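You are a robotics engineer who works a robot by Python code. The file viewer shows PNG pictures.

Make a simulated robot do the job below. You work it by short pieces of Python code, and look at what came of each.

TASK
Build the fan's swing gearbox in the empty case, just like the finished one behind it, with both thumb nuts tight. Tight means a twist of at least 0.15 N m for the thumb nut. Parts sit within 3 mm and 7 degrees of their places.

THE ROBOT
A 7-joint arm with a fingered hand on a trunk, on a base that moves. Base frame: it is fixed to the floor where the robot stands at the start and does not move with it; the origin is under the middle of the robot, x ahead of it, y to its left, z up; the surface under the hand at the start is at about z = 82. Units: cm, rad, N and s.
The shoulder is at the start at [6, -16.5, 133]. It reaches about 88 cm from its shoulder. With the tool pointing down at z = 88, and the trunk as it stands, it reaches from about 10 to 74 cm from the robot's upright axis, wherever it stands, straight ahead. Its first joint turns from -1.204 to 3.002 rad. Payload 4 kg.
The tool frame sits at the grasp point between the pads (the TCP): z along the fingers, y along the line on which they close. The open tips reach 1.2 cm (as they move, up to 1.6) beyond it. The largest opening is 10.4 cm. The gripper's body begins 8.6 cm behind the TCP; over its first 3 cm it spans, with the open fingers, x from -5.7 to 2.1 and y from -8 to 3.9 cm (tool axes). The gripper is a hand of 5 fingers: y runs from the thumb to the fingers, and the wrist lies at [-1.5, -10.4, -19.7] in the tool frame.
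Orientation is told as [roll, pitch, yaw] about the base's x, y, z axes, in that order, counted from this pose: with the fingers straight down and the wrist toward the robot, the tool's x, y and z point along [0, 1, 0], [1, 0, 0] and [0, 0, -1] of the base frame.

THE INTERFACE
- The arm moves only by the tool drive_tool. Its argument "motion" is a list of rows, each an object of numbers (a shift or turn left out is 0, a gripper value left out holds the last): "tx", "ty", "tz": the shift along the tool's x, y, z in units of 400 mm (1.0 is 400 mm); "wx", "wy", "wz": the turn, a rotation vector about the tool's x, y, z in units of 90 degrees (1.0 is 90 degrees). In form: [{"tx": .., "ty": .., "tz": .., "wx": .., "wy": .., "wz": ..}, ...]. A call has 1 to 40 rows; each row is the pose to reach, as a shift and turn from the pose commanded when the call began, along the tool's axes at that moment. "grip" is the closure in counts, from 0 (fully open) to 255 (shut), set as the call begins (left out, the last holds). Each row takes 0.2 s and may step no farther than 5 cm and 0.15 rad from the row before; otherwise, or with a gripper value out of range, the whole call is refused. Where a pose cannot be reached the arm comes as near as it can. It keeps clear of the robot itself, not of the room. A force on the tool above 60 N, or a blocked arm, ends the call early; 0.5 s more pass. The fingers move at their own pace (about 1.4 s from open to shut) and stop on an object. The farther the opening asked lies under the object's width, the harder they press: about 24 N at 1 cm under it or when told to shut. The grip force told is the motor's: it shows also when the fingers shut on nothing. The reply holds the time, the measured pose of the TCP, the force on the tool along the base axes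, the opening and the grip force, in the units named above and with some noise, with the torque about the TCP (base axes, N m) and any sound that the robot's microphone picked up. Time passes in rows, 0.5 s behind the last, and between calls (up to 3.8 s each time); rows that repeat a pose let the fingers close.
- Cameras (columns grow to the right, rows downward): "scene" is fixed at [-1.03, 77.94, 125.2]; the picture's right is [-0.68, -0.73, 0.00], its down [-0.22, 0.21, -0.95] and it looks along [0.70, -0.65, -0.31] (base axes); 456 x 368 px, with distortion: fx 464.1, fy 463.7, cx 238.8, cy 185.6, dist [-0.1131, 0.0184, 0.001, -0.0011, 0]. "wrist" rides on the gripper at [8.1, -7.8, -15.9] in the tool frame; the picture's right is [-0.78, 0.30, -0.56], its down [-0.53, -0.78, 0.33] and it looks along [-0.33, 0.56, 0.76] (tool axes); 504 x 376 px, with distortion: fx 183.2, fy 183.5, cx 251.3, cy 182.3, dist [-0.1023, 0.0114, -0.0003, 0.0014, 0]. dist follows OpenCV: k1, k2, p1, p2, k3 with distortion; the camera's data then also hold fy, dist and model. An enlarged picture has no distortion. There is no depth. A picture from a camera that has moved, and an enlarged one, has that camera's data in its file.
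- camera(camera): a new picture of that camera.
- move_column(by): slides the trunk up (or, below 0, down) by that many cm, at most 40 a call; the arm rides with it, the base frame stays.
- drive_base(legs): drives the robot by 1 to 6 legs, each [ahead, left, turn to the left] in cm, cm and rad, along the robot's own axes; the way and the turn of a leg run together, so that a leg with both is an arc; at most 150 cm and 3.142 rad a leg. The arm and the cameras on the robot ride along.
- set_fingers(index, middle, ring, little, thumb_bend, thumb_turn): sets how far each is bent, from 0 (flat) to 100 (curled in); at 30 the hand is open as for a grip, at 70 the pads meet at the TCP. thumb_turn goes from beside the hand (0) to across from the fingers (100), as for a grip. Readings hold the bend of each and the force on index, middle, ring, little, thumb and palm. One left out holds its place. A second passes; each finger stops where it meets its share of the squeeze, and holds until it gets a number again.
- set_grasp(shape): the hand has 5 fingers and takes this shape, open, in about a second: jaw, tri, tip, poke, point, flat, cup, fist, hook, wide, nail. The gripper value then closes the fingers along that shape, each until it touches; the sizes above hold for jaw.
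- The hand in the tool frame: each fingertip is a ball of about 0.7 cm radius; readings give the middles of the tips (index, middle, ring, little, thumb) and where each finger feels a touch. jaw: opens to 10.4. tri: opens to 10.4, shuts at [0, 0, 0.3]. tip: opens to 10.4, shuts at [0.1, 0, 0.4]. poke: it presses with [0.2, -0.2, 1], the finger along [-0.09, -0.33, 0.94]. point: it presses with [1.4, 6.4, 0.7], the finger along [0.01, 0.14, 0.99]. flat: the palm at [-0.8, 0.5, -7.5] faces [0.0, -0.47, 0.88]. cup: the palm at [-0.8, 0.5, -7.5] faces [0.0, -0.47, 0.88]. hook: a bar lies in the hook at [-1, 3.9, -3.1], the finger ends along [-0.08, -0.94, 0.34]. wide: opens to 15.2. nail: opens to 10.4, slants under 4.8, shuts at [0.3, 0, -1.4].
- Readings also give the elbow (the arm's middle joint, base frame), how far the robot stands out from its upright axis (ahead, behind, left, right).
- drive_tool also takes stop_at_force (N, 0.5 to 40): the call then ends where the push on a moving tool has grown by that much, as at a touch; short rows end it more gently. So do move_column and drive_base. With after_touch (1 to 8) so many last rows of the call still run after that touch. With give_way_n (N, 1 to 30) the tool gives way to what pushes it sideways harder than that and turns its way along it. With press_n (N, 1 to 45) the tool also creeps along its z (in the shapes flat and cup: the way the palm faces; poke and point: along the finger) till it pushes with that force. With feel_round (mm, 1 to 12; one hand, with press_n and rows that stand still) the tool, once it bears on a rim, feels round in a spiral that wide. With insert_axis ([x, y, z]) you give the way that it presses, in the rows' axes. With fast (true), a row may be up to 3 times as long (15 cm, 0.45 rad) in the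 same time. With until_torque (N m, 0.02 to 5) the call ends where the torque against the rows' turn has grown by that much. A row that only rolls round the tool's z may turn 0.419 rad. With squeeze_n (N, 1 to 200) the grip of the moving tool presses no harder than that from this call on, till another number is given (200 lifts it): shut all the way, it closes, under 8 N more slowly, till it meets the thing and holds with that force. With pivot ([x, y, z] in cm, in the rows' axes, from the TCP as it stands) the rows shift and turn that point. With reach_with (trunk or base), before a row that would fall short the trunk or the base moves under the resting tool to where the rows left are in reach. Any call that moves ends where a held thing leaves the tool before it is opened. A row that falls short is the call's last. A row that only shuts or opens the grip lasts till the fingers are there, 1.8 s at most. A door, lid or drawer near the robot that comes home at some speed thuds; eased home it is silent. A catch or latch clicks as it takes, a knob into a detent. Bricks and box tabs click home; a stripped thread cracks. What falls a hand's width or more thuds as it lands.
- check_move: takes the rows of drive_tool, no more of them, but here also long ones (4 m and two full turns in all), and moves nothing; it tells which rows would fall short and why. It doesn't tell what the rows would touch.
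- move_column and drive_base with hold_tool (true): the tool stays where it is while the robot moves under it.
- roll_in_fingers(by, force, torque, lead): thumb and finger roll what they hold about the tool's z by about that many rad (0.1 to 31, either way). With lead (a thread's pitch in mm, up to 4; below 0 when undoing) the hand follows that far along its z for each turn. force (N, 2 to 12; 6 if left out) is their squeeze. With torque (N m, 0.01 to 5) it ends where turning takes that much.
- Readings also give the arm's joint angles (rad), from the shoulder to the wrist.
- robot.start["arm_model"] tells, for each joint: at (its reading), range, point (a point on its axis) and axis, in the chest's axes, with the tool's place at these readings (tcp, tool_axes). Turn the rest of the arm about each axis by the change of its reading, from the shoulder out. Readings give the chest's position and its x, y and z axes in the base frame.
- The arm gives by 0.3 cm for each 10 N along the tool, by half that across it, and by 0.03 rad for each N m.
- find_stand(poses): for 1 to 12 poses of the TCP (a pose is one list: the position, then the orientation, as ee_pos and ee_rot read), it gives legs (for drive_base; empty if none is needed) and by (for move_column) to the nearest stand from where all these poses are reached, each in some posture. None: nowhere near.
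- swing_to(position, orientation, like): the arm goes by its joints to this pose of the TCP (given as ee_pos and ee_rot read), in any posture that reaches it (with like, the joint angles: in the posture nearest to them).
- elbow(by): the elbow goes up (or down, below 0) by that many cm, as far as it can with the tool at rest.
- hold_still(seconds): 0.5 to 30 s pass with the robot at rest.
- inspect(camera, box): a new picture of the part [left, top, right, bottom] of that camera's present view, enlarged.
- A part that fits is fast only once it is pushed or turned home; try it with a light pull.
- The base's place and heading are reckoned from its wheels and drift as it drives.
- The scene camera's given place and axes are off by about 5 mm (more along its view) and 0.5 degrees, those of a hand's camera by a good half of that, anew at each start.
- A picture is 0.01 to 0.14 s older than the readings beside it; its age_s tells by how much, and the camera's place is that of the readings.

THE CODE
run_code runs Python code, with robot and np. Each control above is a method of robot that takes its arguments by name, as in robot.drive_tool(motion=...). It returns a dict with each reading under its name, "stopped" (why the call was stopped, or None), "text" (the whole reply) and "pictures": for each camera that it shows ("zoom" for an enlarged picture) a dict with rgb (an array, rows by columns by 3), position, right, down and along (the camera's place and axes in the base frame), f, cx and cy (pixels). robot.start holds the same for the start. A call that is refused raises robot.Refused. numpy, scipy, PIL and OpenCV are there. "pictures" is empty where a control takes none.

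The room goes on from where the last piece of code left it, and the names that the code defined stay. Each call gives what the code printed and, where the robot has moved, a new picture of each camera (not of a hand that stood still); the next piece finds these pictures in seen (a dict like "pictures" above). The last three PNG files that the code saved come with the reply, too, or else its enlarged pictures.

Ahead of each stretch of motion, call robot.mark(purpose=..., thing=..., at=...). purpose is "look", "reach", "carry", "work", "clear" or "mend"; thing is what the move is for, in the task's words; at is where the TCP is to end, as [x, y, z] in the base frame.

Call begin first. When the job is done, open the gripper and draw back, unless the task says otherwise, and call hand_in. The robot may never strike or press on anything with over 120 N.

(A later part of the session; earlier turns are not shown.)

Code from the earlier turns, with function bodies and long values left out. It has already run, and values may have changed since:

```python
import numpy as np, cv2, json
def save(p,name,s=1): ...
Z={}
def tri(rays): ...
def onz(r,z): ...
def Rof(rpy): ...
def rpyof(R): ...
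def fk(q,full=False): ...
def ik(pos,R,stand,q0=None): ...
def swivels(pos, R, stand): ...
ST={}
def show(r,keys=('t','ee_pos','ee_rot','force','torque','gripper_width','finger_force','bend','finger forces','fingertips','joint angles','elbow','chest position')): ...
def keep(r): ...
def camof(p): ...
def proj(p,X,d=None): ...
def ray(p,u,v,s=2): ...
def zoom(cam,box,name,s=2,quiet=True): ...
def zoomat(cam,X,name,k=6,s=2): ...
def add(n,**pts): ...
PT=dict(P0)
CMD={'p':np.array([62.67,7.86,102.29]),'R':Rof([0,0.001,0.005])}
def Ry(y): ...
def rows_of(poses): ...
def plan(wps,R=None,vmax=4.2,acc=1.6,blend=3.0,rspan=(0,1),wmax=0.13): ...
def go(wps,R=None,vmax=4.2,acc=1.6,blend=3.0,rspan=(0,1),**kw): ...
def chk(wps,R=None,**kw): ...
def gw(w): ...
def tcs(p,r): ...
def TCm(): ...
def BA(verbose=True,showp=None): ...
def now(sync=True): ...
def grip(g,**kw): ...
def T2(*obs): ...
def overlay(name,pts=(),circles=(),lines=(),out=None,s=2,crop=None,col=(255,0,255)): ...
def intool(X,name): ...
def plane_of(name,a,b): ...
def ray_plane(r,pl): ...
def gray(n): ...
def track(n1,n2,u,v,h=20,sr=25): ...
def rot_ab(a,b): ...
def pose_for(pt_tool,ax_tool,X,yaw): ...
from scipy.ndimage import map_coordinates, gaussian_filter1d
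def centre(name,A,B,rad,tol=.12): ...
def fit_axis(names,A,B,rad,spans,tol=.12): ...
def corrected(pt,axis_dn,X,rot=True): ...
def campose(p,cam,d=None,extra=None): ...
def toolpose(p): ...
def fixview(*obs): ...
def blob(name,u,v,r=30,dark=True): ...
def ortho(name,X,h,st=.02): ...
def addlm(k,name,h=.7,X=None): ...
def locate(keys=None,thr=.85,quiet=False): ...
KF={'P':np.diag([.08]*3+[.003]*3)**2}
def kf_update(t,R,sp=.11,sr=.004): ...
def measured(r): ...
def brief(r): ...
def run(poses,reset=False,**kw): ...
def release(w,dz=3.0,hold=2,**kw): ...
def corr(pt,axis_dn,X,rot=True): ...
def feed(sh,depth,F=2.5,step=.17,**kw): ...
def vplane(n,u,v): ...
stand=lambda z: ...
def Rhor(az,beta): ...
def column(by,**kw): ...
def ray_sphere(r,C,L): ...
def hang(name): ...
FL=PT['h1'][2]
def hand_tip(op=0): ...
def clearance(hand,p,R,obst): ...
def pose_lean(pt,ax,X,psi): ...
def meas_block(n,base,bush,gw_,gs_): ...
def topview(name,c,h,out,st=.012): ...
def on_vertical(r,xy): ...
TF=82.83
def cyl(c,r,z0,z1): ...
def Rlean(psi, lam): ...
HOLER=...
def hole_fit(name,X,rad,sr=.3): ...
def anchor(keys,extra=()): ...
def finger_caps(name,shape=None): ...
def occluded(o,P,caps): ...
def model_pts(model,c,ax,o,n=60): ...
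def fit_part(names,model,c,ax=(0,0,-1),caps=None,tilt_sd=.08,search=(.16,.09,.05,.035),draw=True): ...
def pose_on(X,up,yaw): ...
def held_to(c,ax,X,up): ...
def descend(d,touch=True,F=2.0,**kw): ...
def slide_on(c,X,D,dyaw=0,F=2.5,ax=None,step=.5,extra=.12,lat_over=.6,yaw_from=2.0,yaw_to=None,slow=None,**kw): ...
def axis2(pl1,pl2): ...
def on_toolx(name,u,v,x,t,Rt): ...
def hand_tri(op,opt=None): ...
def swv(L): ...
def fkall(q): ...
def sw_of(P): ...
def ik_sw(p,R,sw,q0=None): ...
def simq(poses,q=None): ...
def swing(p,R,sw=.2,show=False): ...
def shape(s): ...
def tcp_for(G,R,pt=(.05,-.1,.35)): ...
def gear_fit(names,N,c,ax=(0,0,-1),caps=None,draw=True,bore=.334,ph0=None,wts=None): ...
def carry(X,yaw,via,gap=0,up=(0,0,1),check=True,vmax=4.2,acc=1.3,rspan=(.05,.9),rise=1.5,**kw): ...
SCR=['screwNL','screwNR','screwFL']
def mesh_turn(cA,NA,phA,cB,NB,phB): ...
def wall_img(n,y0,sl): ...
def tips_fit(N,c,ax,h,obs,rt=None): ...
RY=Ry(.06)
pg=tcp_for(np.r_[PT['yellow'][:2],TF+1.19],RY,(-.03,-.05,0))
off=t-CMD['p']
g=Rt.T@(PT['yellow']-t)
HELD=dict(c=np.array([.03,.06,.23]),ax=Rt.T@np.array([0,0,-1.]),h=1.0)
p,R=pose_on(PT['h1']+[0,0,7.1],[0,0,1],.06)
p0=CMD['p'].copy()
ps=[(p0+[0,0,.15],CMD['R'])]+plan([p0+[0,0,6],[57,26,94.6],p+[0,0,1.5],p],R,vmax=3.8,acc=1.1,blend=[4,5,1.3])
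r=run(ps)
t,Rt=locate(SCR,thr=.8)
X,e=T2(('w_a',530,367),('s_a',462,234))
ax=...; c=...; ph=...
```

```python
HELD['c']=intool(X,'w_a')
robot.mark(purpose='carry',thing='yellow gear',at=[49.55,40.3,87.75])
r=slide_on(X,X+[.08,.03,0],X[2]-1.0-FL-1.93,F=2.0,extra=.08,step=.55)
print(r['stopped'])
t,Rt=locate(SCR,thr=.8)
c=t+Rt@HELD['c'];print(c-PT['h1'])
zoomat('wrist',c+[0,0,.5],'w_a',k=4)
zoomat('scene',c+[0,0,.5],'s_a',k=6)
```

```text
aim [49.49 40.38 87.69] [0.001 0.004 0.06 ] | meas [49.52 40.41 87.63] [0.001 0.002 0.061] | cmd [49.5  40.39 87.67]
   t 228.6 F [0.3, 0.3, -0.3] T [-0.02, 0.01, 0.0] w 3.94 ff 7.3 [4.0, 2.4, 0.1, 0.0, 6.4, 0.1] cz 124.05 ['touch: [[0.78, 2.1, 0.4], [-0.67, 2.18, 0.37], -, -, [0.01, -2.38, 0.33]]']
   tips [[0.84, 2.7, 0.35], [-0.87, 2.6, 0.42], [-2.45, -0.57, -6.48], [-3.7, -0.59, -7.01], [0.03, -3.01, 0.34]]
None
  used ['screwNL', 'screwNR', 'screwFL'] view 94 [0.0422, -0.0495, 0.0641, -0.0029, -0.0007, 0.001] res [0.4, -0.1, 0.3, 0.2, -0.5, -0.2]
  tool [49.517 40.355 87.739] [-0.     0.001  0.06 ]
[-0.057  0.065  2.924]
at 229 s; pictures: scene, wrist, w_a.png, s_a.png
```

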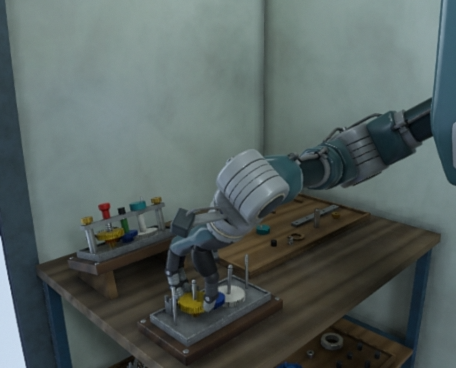

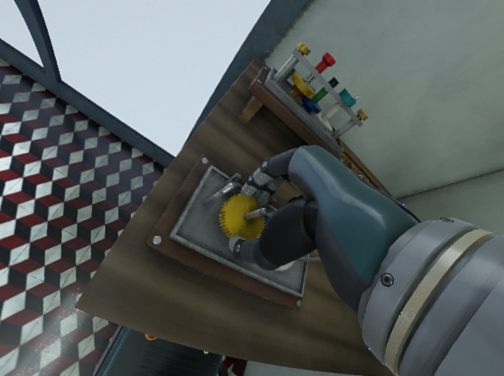

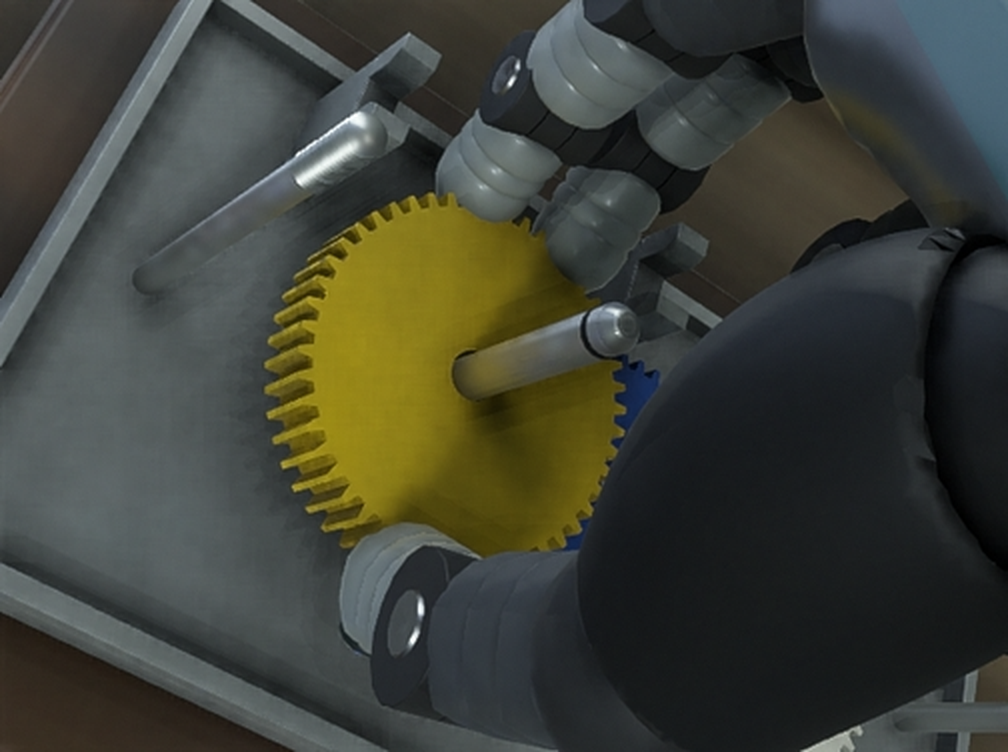

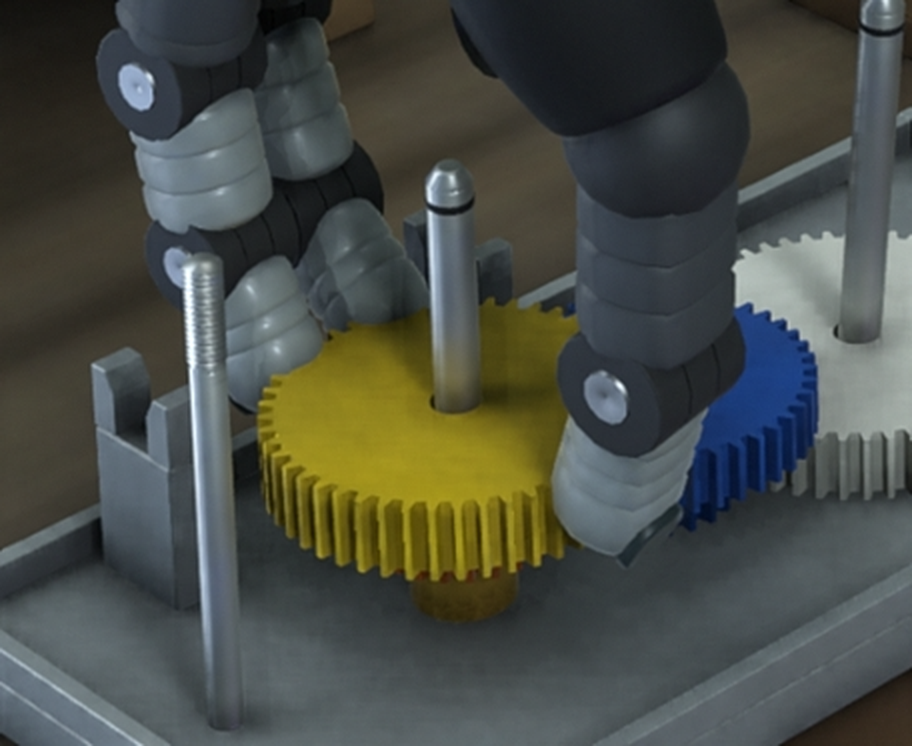

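```python
print('top',T2(('w_a',625,327),('s_a',449,165))[0]-PT['h1'])
robot.mark(purpose='clear',thing='yellow gear',at=[49.5,40.4,94])
p0=CMD['p'].copy();R=CMD['R']
ps=[(p0+[0,0,-.03],R),(p0+[0,0,-.03],R)]+[(p0+[0,0,z],R) for z in (.3,1.2,2.7,4.4,5.7,6.3)]
r=run(ps,grip=gw(5.2),squeeze_n=20)
t,Rt=locate(SCR,thr=.8)
zoomat('wrist',PT['h1']+[1,0,3],'w_a',k=5)
zoomat('scene',PT['h1']+[0,-1,3],'s_a',k=5)
```

```text
top [-0.243  0.161  6.405]
aim [49.5  40.39 93.97] [0.001 0.004 0.06 ] | meas [49.46 40.41 93.96] [0.001 0.004 0.061] | cmd [49.49 40.39 93.97]
   t 231.5 F [0.6, -0.7, 0.8] T [-0.01, 0.02, 0.02] w 5.18 ff 0.1 [0.0, 0.0, 0.0, 0.1, 0.0, 0.1] cz 124.06 []
   tips [[0.84, 3.33, 0.33], [-0.85, 3.29, 0.44], [-2.51, -0.76, -5.54], [-3.56, -0.84, -6.17], [-0.02, -3.4, 0.38]]
  used ['screwNL', 'screwNR', 'screwFL'] view 95 [0.0402, -0.1188, -0.0291, -0.0017, -0.0014, -0.0006] res [0.4, 0.4, -0.5, -0.1, 0.3, -0.2]
  tool [49.478 40.359 94.031] [-0.     0.003  0.06 ]
at 232 s; pictures: scene, wrist, w_a.png, s_a.png
```

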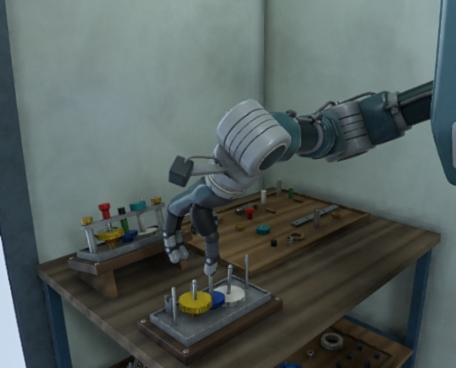

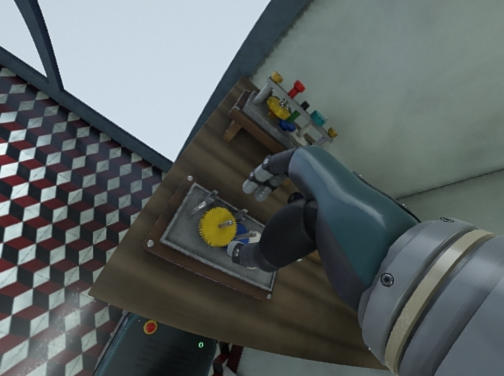

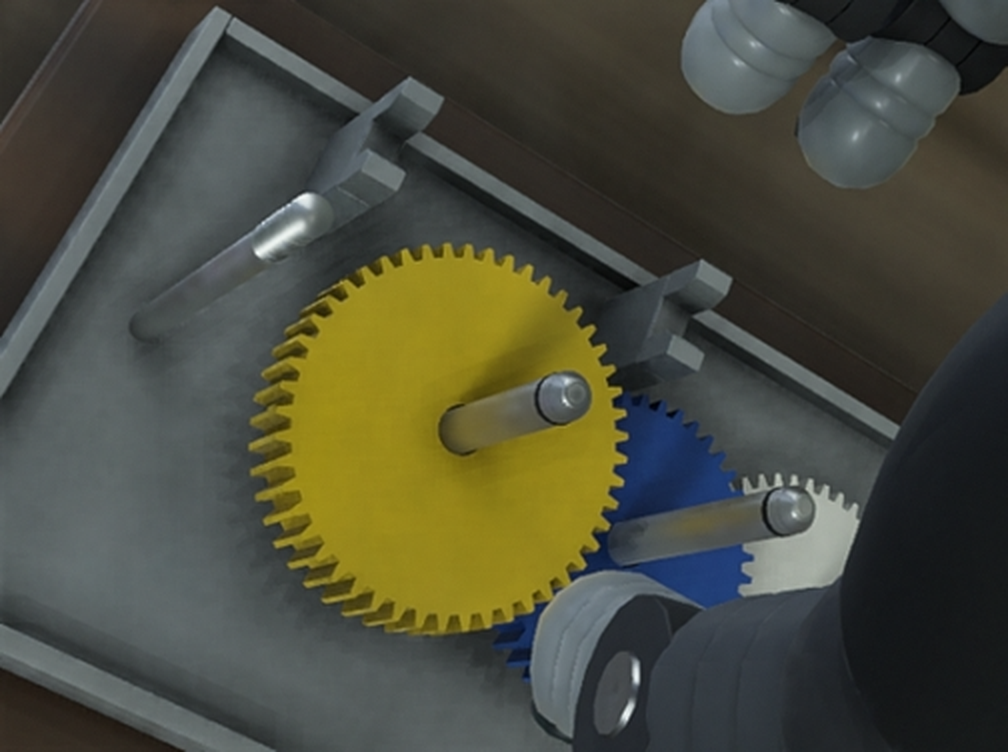

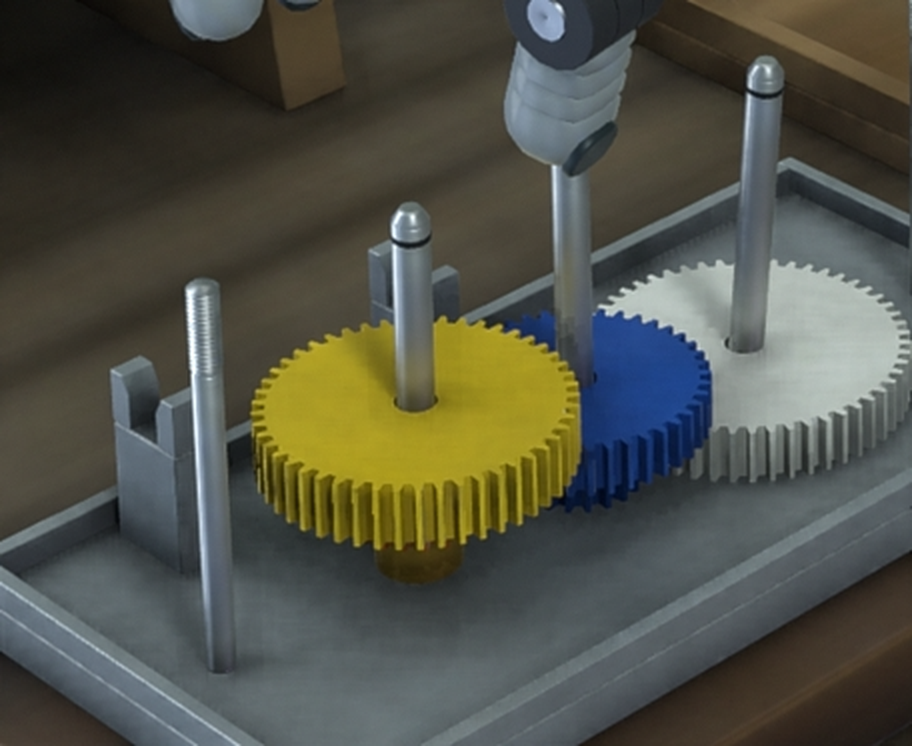

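```python
Xy,e=T2(('w_a',462,429),('s_a',416,403));print('yellow',Xy-PT['h1'],e)
print('top',T2(('w_a',574,394),('s_a',410,207))[0]-PT['h1'])
topview('w_a',PT['h1']+[.8,0,2.95],3.6,'tv',st=.008)
for N in (48,49,50,52):
    th=np.linspace(0,2*np.pi,1440,endpoint=False);best=[]
    for rr in np.arange(2.3,2.6,.04):
        q=proj(Z['w_a'],Xy+rr*np.c_[np.cos(th),np.sin(th),0*th])-.5;I=map_coordinates(gray('w_a'),[q[:,1],q[:,0]],order=1);z=((I-I.mean())*np.exp(1j*N*th)).mean();best.append((round(abs(z),1),round(rr,2),round(np.angle(z)/N,4)))
    print(N,max(best))
topview('w_worm',[80.55,0,84.13],4,'tv2',st=.009)
```

```text
yellow [-0.046 -0.013  2.815] [0.005 0.005]
top [-0.238  0.108  6.343]
48 (np.float64(6.9), np.float64(2.5), np.float64(-0.056))
49 (np.float64(19.5), np.float64(2.42), np.float64(-0.0599))
50 (np.float64(5.1), np.float64(2.54), np.float64(0.0089))
52 (np.float64(3.4), np.float64(2.58), np.float64(-0.031))
at 232 s; pictures: tv.png, tv2.png
```

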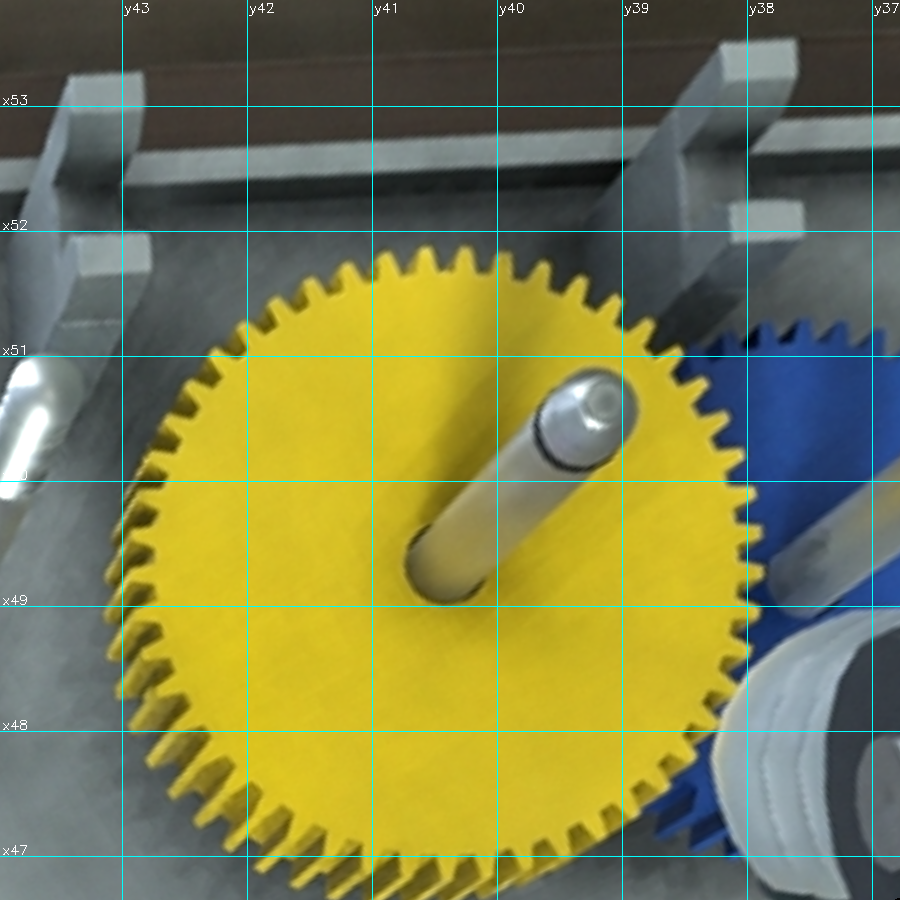

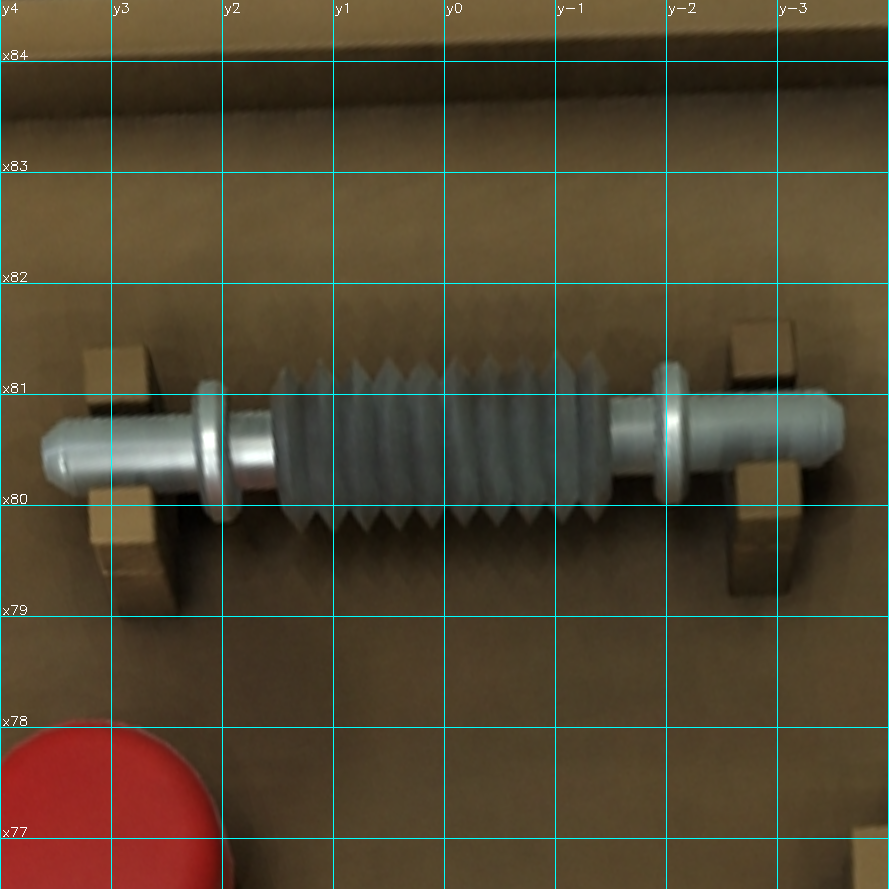

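```python
WC=np.array([80.56,0.01,84.13]);wyaw=np.pi/2+.04
for lam in (.3,.4,.5):
    RW=Rlean(wyaw,lam);p=tcp_for(WC,RW,(0,-.05,.33));q,e=ik_sw(p,RW,.3,np.array([1,.2,-.4,.8,1.4,-1.,-1.]));print(lam,swivels(p,RW,stand(124)),q.round(2),round(e,3),fkall(q)[0][[3,5]].round(1).tolist())
RW=Rlean(wyaw,.42);pW=tcp_for(WC,RW,(0,-.05,.33))+[0,0,4.5]
def swing(p,R,sw=.2,show=False,q0=None):
    q2,e=ik_sw(np.array(p,float),R,sw,q0);assert e<.05,e
    q1=np.array(ST['joint angles'])
    if show:
        print(q1,q2.round(2))
        for s in np.linspace(0,1,9):
            P,t,Rq=fkall(q1+(q2-q1)*s);print('  ',t.round(1),rpyof(Rq).round(2),'el',P[3].round(1),'wr',P[5].round(1),'cam',(t+Rq@[8.1,-7.8,-15.9]).round(1))
        return
    r=keep(robot.swing_to(position=[float(v) for v in p],orientation=[float(v) for v in rpyof(R)],like=[float(v) for v in q2]))
    CMD['p']=np.array(p,float);CMD['R']=R;KF['P']=np.diag([.08]*3+[.003]*3)**2
    t,Rm=measured(r);print('swing meas',t.round(2),rpyof(Rm).round(3),'elbow',r['elbow'],r['stopped']);brief(r);return r
swing(pW,RW,.3,show=True,q0=np.array([1,.2,-.4,.8,1.4,-1.,-1.]))
```

```text
0.3 (np.float64(63.5), [1.44, 1.35, 1.24]) [ 0.92  0.23 -0.18  0.66  0.97 -1.4  -1.84] 0.0 [[44.6, -7.9, 105.6], [76.5, -10.6, 103.7]]
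0.4 (np.float64(61.9), [1.41, 1.3, 1.16]) [ 0.82  0.25 -0.16  0.82  0.98 -1.36 -1.85] 0.0 [[42.6, -8.5, 103.1], [74.5, -10.6, 103.2]]
0.5 (np.float64(60.5), [1.37, 1.24, 1.08]) [ 0.74  0.26 -0.13  0.94  0.99 -1.31 -1.88] 0.0 [[40.7, -8.9, 101.1], [72.7, -10.7, 102.5]]
[ 1.114 -0.18  -1.552  1.73   0.487 -1.847  1.667] [ 0.82  0.27 -0.15  0.96  0.97 -1.44 -1.76]
   [49.1 40.5 94.1] [-0.    0.    0.06] el [ 46.6   7.6 109.5] wr [ 38.8  38.4 113.9] cam [ 40.9  48.1 110. ]
   [53.4 38.3 94.8] [-0.1   0.14  0.24] el [ 46.6   5.7 108.5] wr [ 45.9  36.9 115.8] cam [ 45.6  46.3 110.7]
   [58.  35.  95.3] [-0.13  0.26  0.45] el [ 46.4   3.7 107.6] wr [ 53.   33.7 117. ] cam [ 50.2  42.4 111.5]
   [62.6 30.7 95.3] [-0.09  0.33  0.68] el [ 46.2   1.7 106.7] wr [ 59.6  28.8 117.4] cam [ 54.6  36.5 112.1]
   [67.1 25.7 94.8] [-0.04  0.32  0.92] el [ 45.7  -0.4 105.9] wr [ 65.4  22.4 116.9] cam [ 58.6  29.  112. ]
   [71.3 19.9 93.7] [-0.03  0.25  1.15] el [ 45.1  -2.6 105.1] wr [ 70.   14.9 115.5] cam [ 62.   20.2 110.8]
   [75.  13.7 92.3] [-0.09  0.15  1.33] el [ 44.4  -4.7 104.4] wr [ 73.    6.6 113.4] cam [ 64.5  10.6 108.4]
   [78.1  7.1 90.6] [-0.22  0.05  1.49] el [ 43.5  -6.9 103.7] wr [ 74.4  -2.1 110.7] cam [ 66.1   1.  104.7]
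   [80.4  0.1 88.9] [-0.42  0.    1.61] el [ 42.4  -9.1 103.2] wr [ 74.2 -10.6 107.6] cam [ 66.9  -8.3 100.1]
at 232 s; pictures: none, as the robot has not moved
```

```python
robot.mark(purpose='reach',thing='worm',at=[80.45,0.05,84.43])
r=swing(pW,RW,.3,q0=np.array([1,.2,-.4,.8,1.4,-1.,-1.]))
r=shape('tip')
HOLER.pop('blue',None);HOLER.pop('orange',None);HOLER.pop('white',None)
t,Rt=anchor(['b1','b2','b4','sh1b','sh2b','sh3b'])
zoomat('wrist',WC+[0,0,2],'w_a',k=2.5)
zoomat('scene',WC+[0,0,2.5],'s_a',k=6)
```

```text
swing meas [80.29  0.1  88.9 ] [-0.416 -0.001  1.611] elbow [42.41, -9.49, 102.7] None
   t 236.4 F [-0.4, -0.5, -0.1] T [0.0, 0.04, 0.03] w 5.18 ff 0.2 [0.0, 0.0, 0.1, 0.1, 0.0, 0.0] cz 124.04 []
   tips [[0.84, 3.33, 0.33], [-0.85, 3.29, 0.44], [-2.51, -0.76, -5.54], [-3.56, -0.84, -6.17], [-0.02, -3.4, 0.38]]
   t 237.3 F [-0.1, 0.5, 1.0] T [-0.01, 0.03, -0.02] w 9.29 ff 0.1 [0.0, 0.0, 0.1, 0.0, 0.0, 0.0] cz 124.04 []
   tips [[0.05, 5.74, 0.26], [-0.87, -0.42, -4.28], [-2.51, -0.76, -5.54], [-3.56, -0.84, -6.17], [0.04, -5.92, 0.2]]
   b1 [-0.02  0.03] 0.287 0.58 0.003 True
   b2 [-0.03  0.03] 0.358 0.59 0.003 True
   sh1b [-0.03  0.09] 0.355 0.47 0.011 True
   sh2b [-0.03  0.05] 0.354 0.5 0.008 True
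   sh3b [-0.01  0.04] 0.356 0.51 0.006 True
view 97 [0.0191, -0.0176, -0.0105, -0.0005, -0.0003, -0.0005] res [-0.8, -1.1, 0.6, 1.0, 0.1, 1.5, 0.4, -0.1, -0.3, -1.0]
  tool [80.38   0.154 88.92 ] [-0.417 -0.002  1.611] cmd [80.424  0.055 88.931]
at 240 s; pictures: scene, wrist, w_a.png, s_a.png
```

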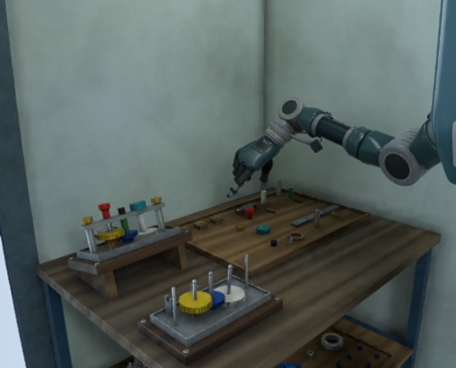

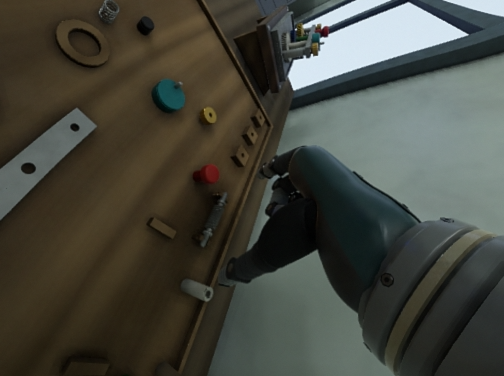

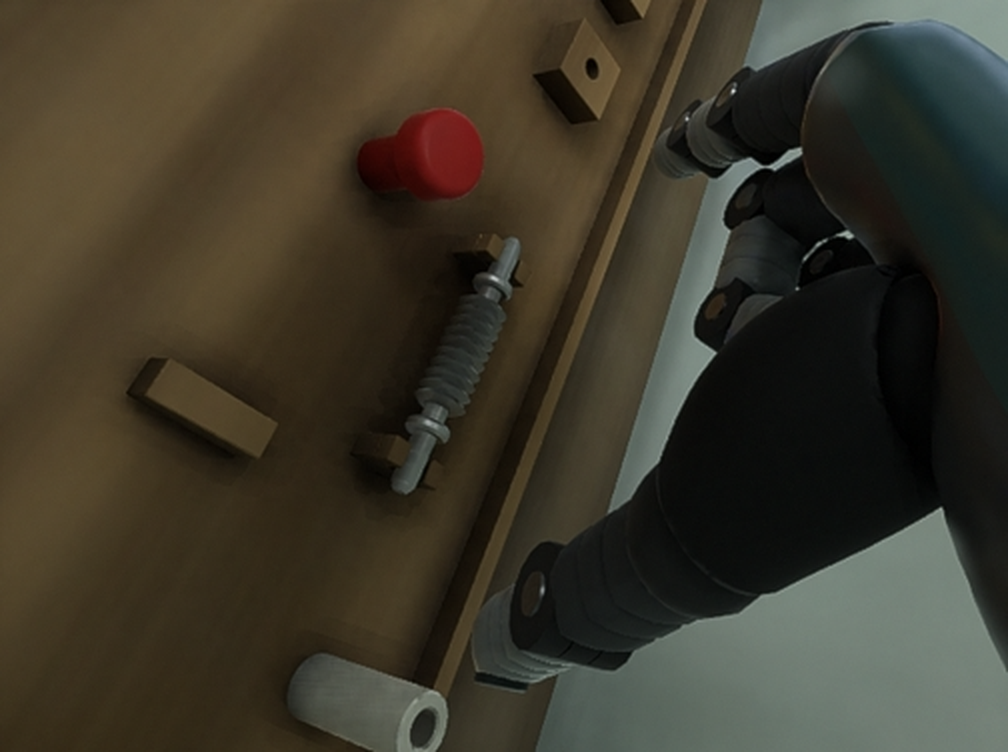

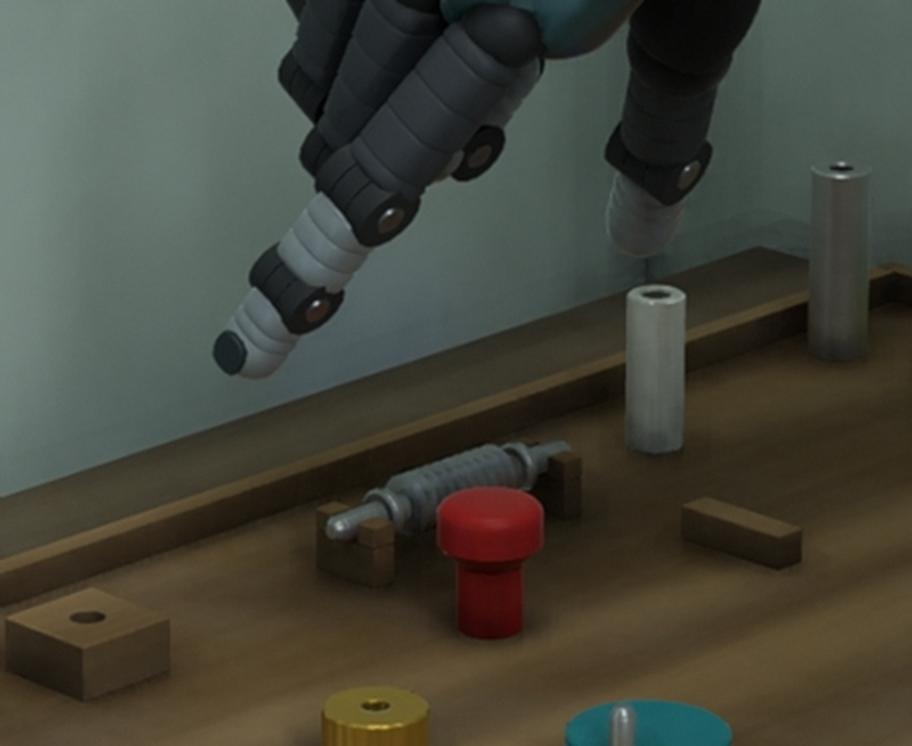

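```python
zoomat('wrist',WC,'w_b',k=6)
```

```text
at 242 s; pictures: w_b.png
```

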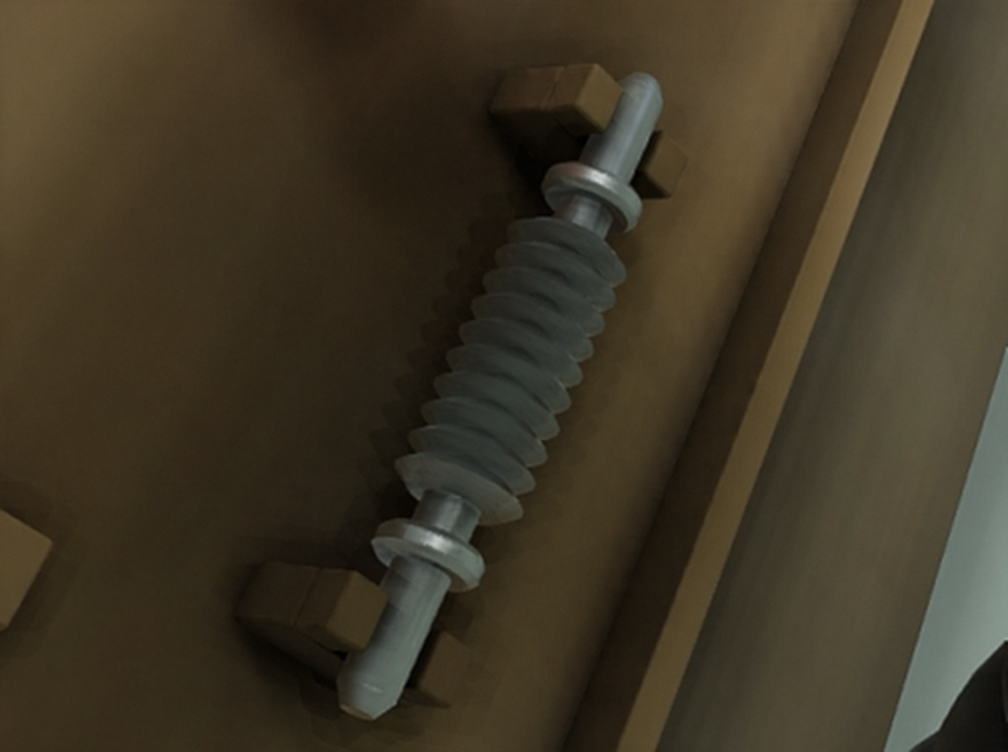

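```python
eL,e1=T2(('w_b',646,80),('w_worm',282,305),('s_a',334,529));eR,e2=T2(('w_b',357,712),('w_worm',840,421));cL,e3=T2(('w_b',592,197),('w_worm',413,331));cR,e4=T2(('w_b',428,555),('w_worm',731,400))
print(eL,e1,eR,e2,cL,e3,cR,e4,np.linalg.norm(eL-eR))
WC=(eL+eR+cL+cR)/4;dW=(eL-eR)/np.linalg.norm(eL-eR);print(WC,dW,np.arctan2(dW[1],dW[0]))
RW=Rlean(np.arctan2(dW[1],dW[0]),.42);pg=tcp_for(WC,RW,(0.0,0,.33));off=t-CMD['p']
r=go([pg-off+[0,0,2],pg-off],RW,vmax=1.0,acc=.4,grip=gw(8.1),stop_at_force=2.2)
t,Rt=anchor(['b1','b2','b4','sh1b','sh2b','sh3b']);print('ends in tool',Rt.T@(eL-t),Rt.T@(eR-t))
zoomat('wrist',WC,'w_a',k=3.5)
zoomat('scene',WC+[0,0,.5],'s_a',k=8)
```

```text
[80.423  3.584 84.088] [0.016 0.018 0.005] [80.849 -3.571 83.948] [0.029 0.029] [80.574  2.089 83.984] [0.002 0.002] [80.729 -2.031 83.991] [0.014 0.014] 7.169816232681025
[80.644  0.018 84.003] [-0.059  0.998  0.02 ] 1.6302622543279317
aim [80.55 -0.09 84.32] [-0.42  0.    1.63] | meas [80.69 -0.05 84.29] [-0.42   0.002  1.629] | cmd [80.6  -0.08 84.31]
   t 246.3 F [-0.5, -0.4, -0.3] T [0.01, -0.02, 0.02] w 8.12 ff 0.0 [0.0, 0.0, 0.0, 0.0, 0.0, 0.0] cz 124.04 []
   tips [[0.04, 4.71, 0.44], [-0.88, -0.4, -4.69], [-2.49, -0.65, -5.55], [-3.7, -0.77, -6.2], [0.12, -4.94, 0.29]]
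   b1 [ 0.11 -0.06] 0.287 0.6 0.003 True
   b2 [ 0.09 -0.05] 0.356 0.58 0.004 True
   sh1b [ 0.06 -0.05] 0.35 0.44 0.012 True
   sh2b [ 0.06 -0.07] 0.353 0.46 0.013 True
   sh3b [ 0.09 -0.08] 0.357 0.49 0.008 True
view 98 [-0.0767, 0.0428, 0.0254, 0.0001, 0.0013, -0.0001] res [-1.1, -1.9, 0.8, 1.3, -0.1, 1.8, 0.4, 0.6, -0.0, -1.6]
  tool [80.634  0.03  84.259] [-0.418  0.002  1.629] cmd [80.603 -0.077 84.306]
ends in tool [0.069 3.561 0.149] [ 0.125 -3.607  0.291]
at 246 s; pictures: scene, wrist, w_a.png, s_a.png
```

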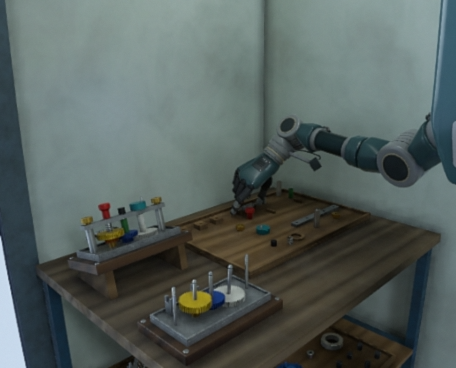

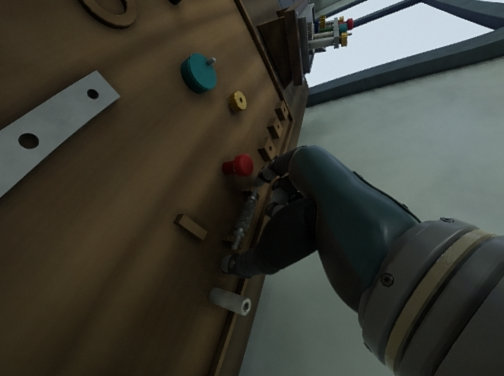

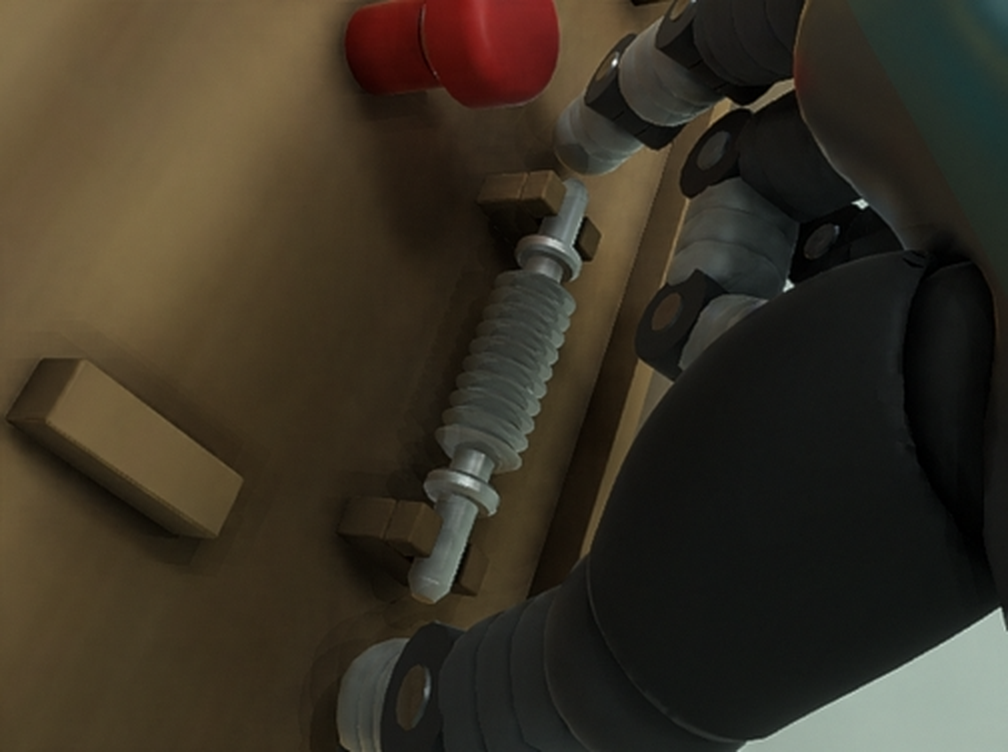

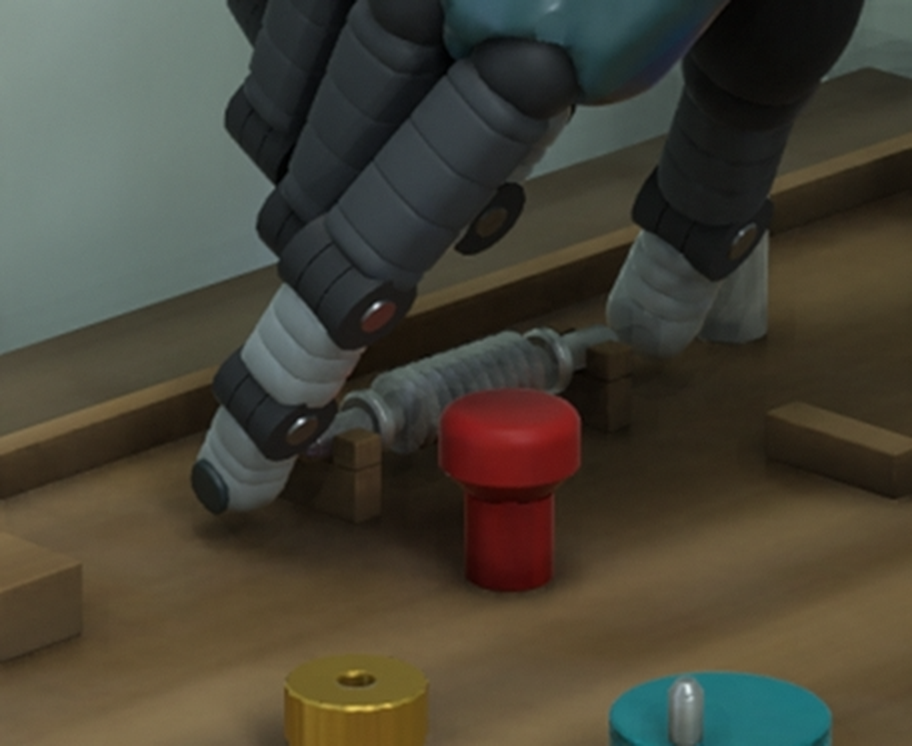

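```python
r=grip(255,squeeze_n=5)
if min(r['finger forces'][0],r['finger forces'][4])>2.0:
    robot.mark(purpose='carry',thing='worm',at=[52.5,40.5,88])
    p0=CMD['p'].copy();R=CMD['R']
    r=run([(p0+[0,0,z],R) for z in (.15,.6,1.4,2.5,3.5,4.0)])
t,Rt=anchor(['b1','b2','b4','sh1b','sh2b','sh3b'])
c=t+Rt@[0,0,.3]
zoomat('wrist',c,'w_a',k=3.5)
zoomat('scene',c,'s_a',k=8)
```

```text
aim [80.6  -0.08 84.31] [-0.42   0.001  1.63 ] | meas [80.69 -0.04 84.29] [-0.42   0.002  1.629] | cmd [80.6  -0.08 84.31]
   t 247.4 F [-0.1, 0.8, -0.3] T [-0.05, 0.01, 0.01] w 6.7 ff 4.9 [4.1, 0.1, 0.0, 0.0, 3.8, 0.1] cz 124.04 ['mean force: [0.02, 0.04, -0.17]', 'touch: [[-0.01, 3.48, 0.4], -, -, -, [0.13, -3.74, 0.28]]']
   tips [[0.01, 3.98, 0.33], [-0.95, -0.39, -4.93], [-2.49, -0.67, -5.89], [-3.67, -0.81, -6.45], [0.0, -4.31, 0.32]]
aim [80.6  -0.08 88.31] [-0.42   0.001  1.63 ] | meas [80.48 -0.11 86.03] [-0.419  0.002  1.628] | cmd [80.48 -0.11 86.03]
   t 248.8 F [0.3, 0.0, 0.9] T [-0.02, -0.06, 0.01] w 4.0 ff 5.5 [0.0, 0.0, 0.0, 0.0, 0.1, 0.0] cz 124.05 ['stopped in row 5: the held thing left the tool; the commanded pose is now the measured one']
   tips [[-0.11, 2.19, 0.28], [-0.91, -0.29, -5.68], [-2.5, -0.45, -6.4], [-3.62, -0.57, -6.87], [0.04, -2.57, 0.22]]
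   b1 [-0.04 -0.07] 0.288 0.59 0.004 True
   b2 [ 0.1  -0.08] 0.359 0.59 0.004 True
   sh1b [ 0.11 -0.01] 0.353 0.46 0.012 True
   sh2b [ 0.13 -0.04] 0.357 0.48 0.007 True
   sh3b [ 0.14 -0.05] 0.354 0.5 0.007 True
view 100 [0.0034, 0.1004, 0.0769, -0.0032, 0.0026, 0.0015] res [12.1, 13.8, -9.0, -8.5, 0.9, -0.8, -0.8, -3.1, -2.6, -4.0]
  tool [80.398  0.022 86.043] [-0.416  0.005  1.629] cmd [80.477 -0.115 86.029]
at 250 s; pictures: scene, wrist, w_a.png, s_a.png
```

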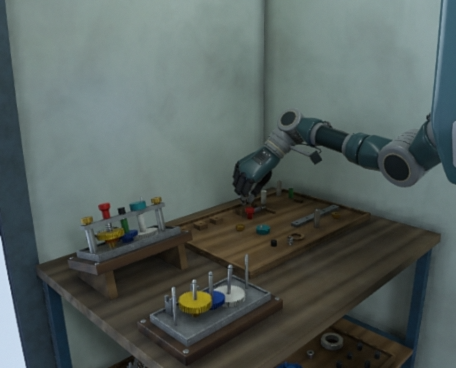

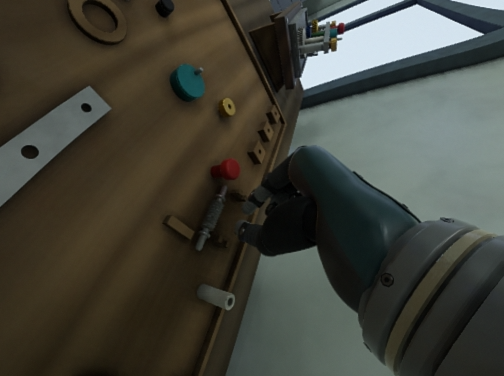

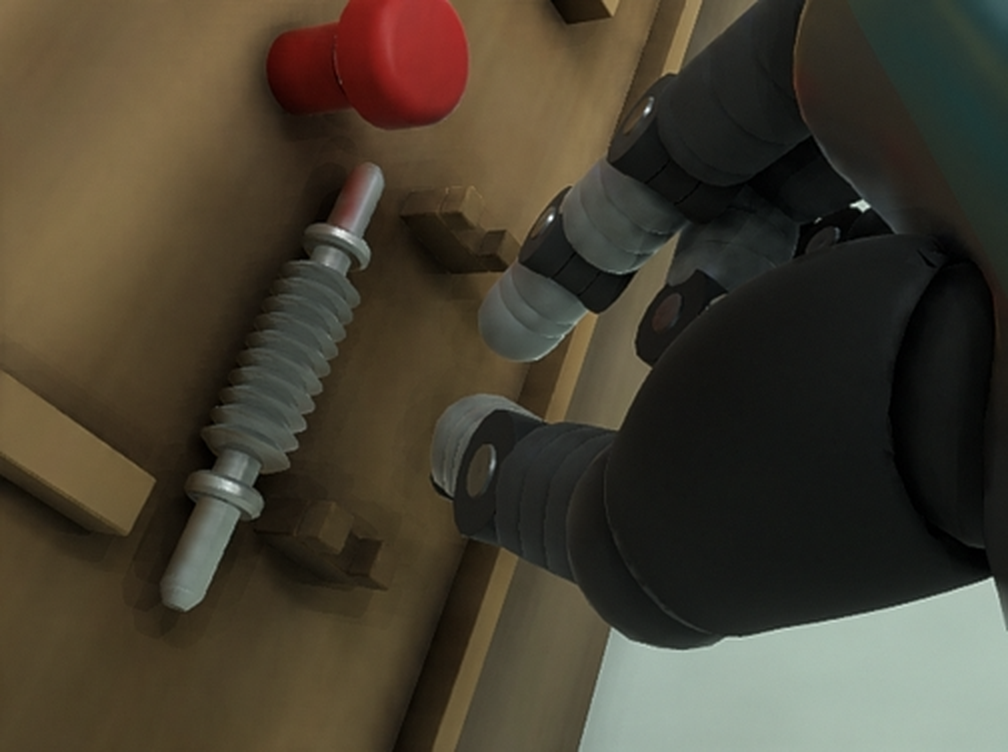

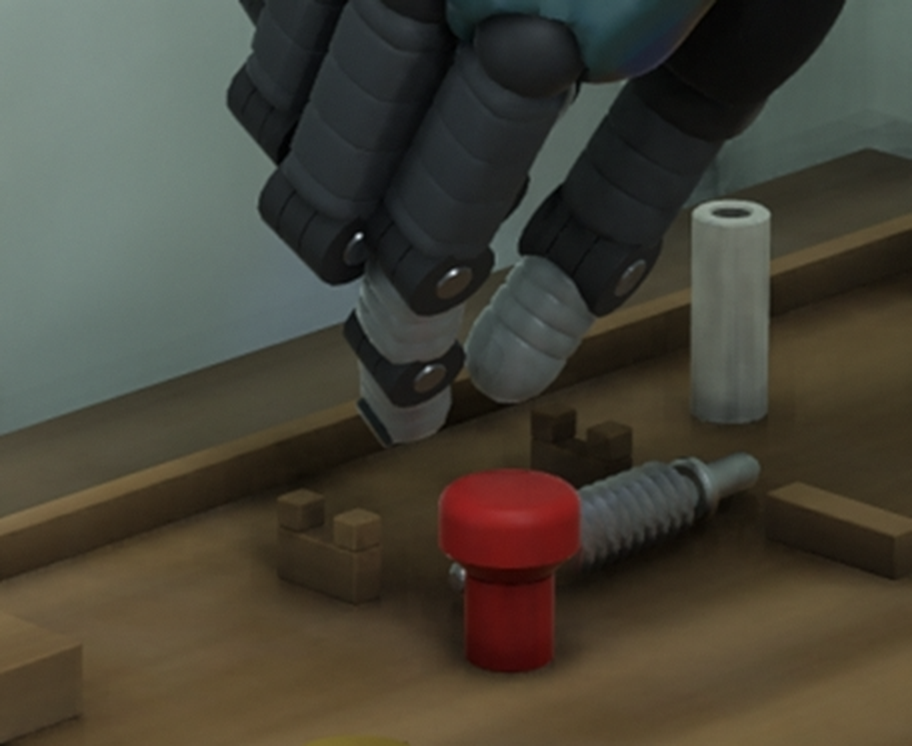

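```python
t,Rt=anchor(['b1','b2','b4','sh1b','sh2b','sh3b'])
zoomat('wrist',[77.8,-.7,83.5],'w_a',k=4)
zoomat('scene',[77.8,-.7,83.5],'s_a',k=8)
print(ST['joint angles'])
```

```text
b1 [ 0.11 -0.07] 0.289 0.6 0.003 True
   b2 [ 0.09 -0.08] 0.359 0.58 0.003 True
   sh1b [ 0.11 -0.01] 0.352 0.46 0.011 True
   sh2b [ 0.13 -0.04] 0.357 0.48 0.009 True
   sh3b [ 0.14 -0.05] 0.354 0.5 0.007 True
view 100 [-0.0861, 0.0741, -0.0364, 0.0008, 0.001, 0.0003] res [-1.5, -1.5, 1.1, 0.9, 0.1, 1.8, 0.2, -0.2, 0.1, -0.8]
  tool [80.504  0.087 85.993] [-0.418  0.002  1.629] cmd [80.477 -0.115 86.029]
[0.805, 0.271, -0.18, 0.915, 1.004, -1.388, -1.812]
at 250 s; pictures: w_a.png, s_a.png
```

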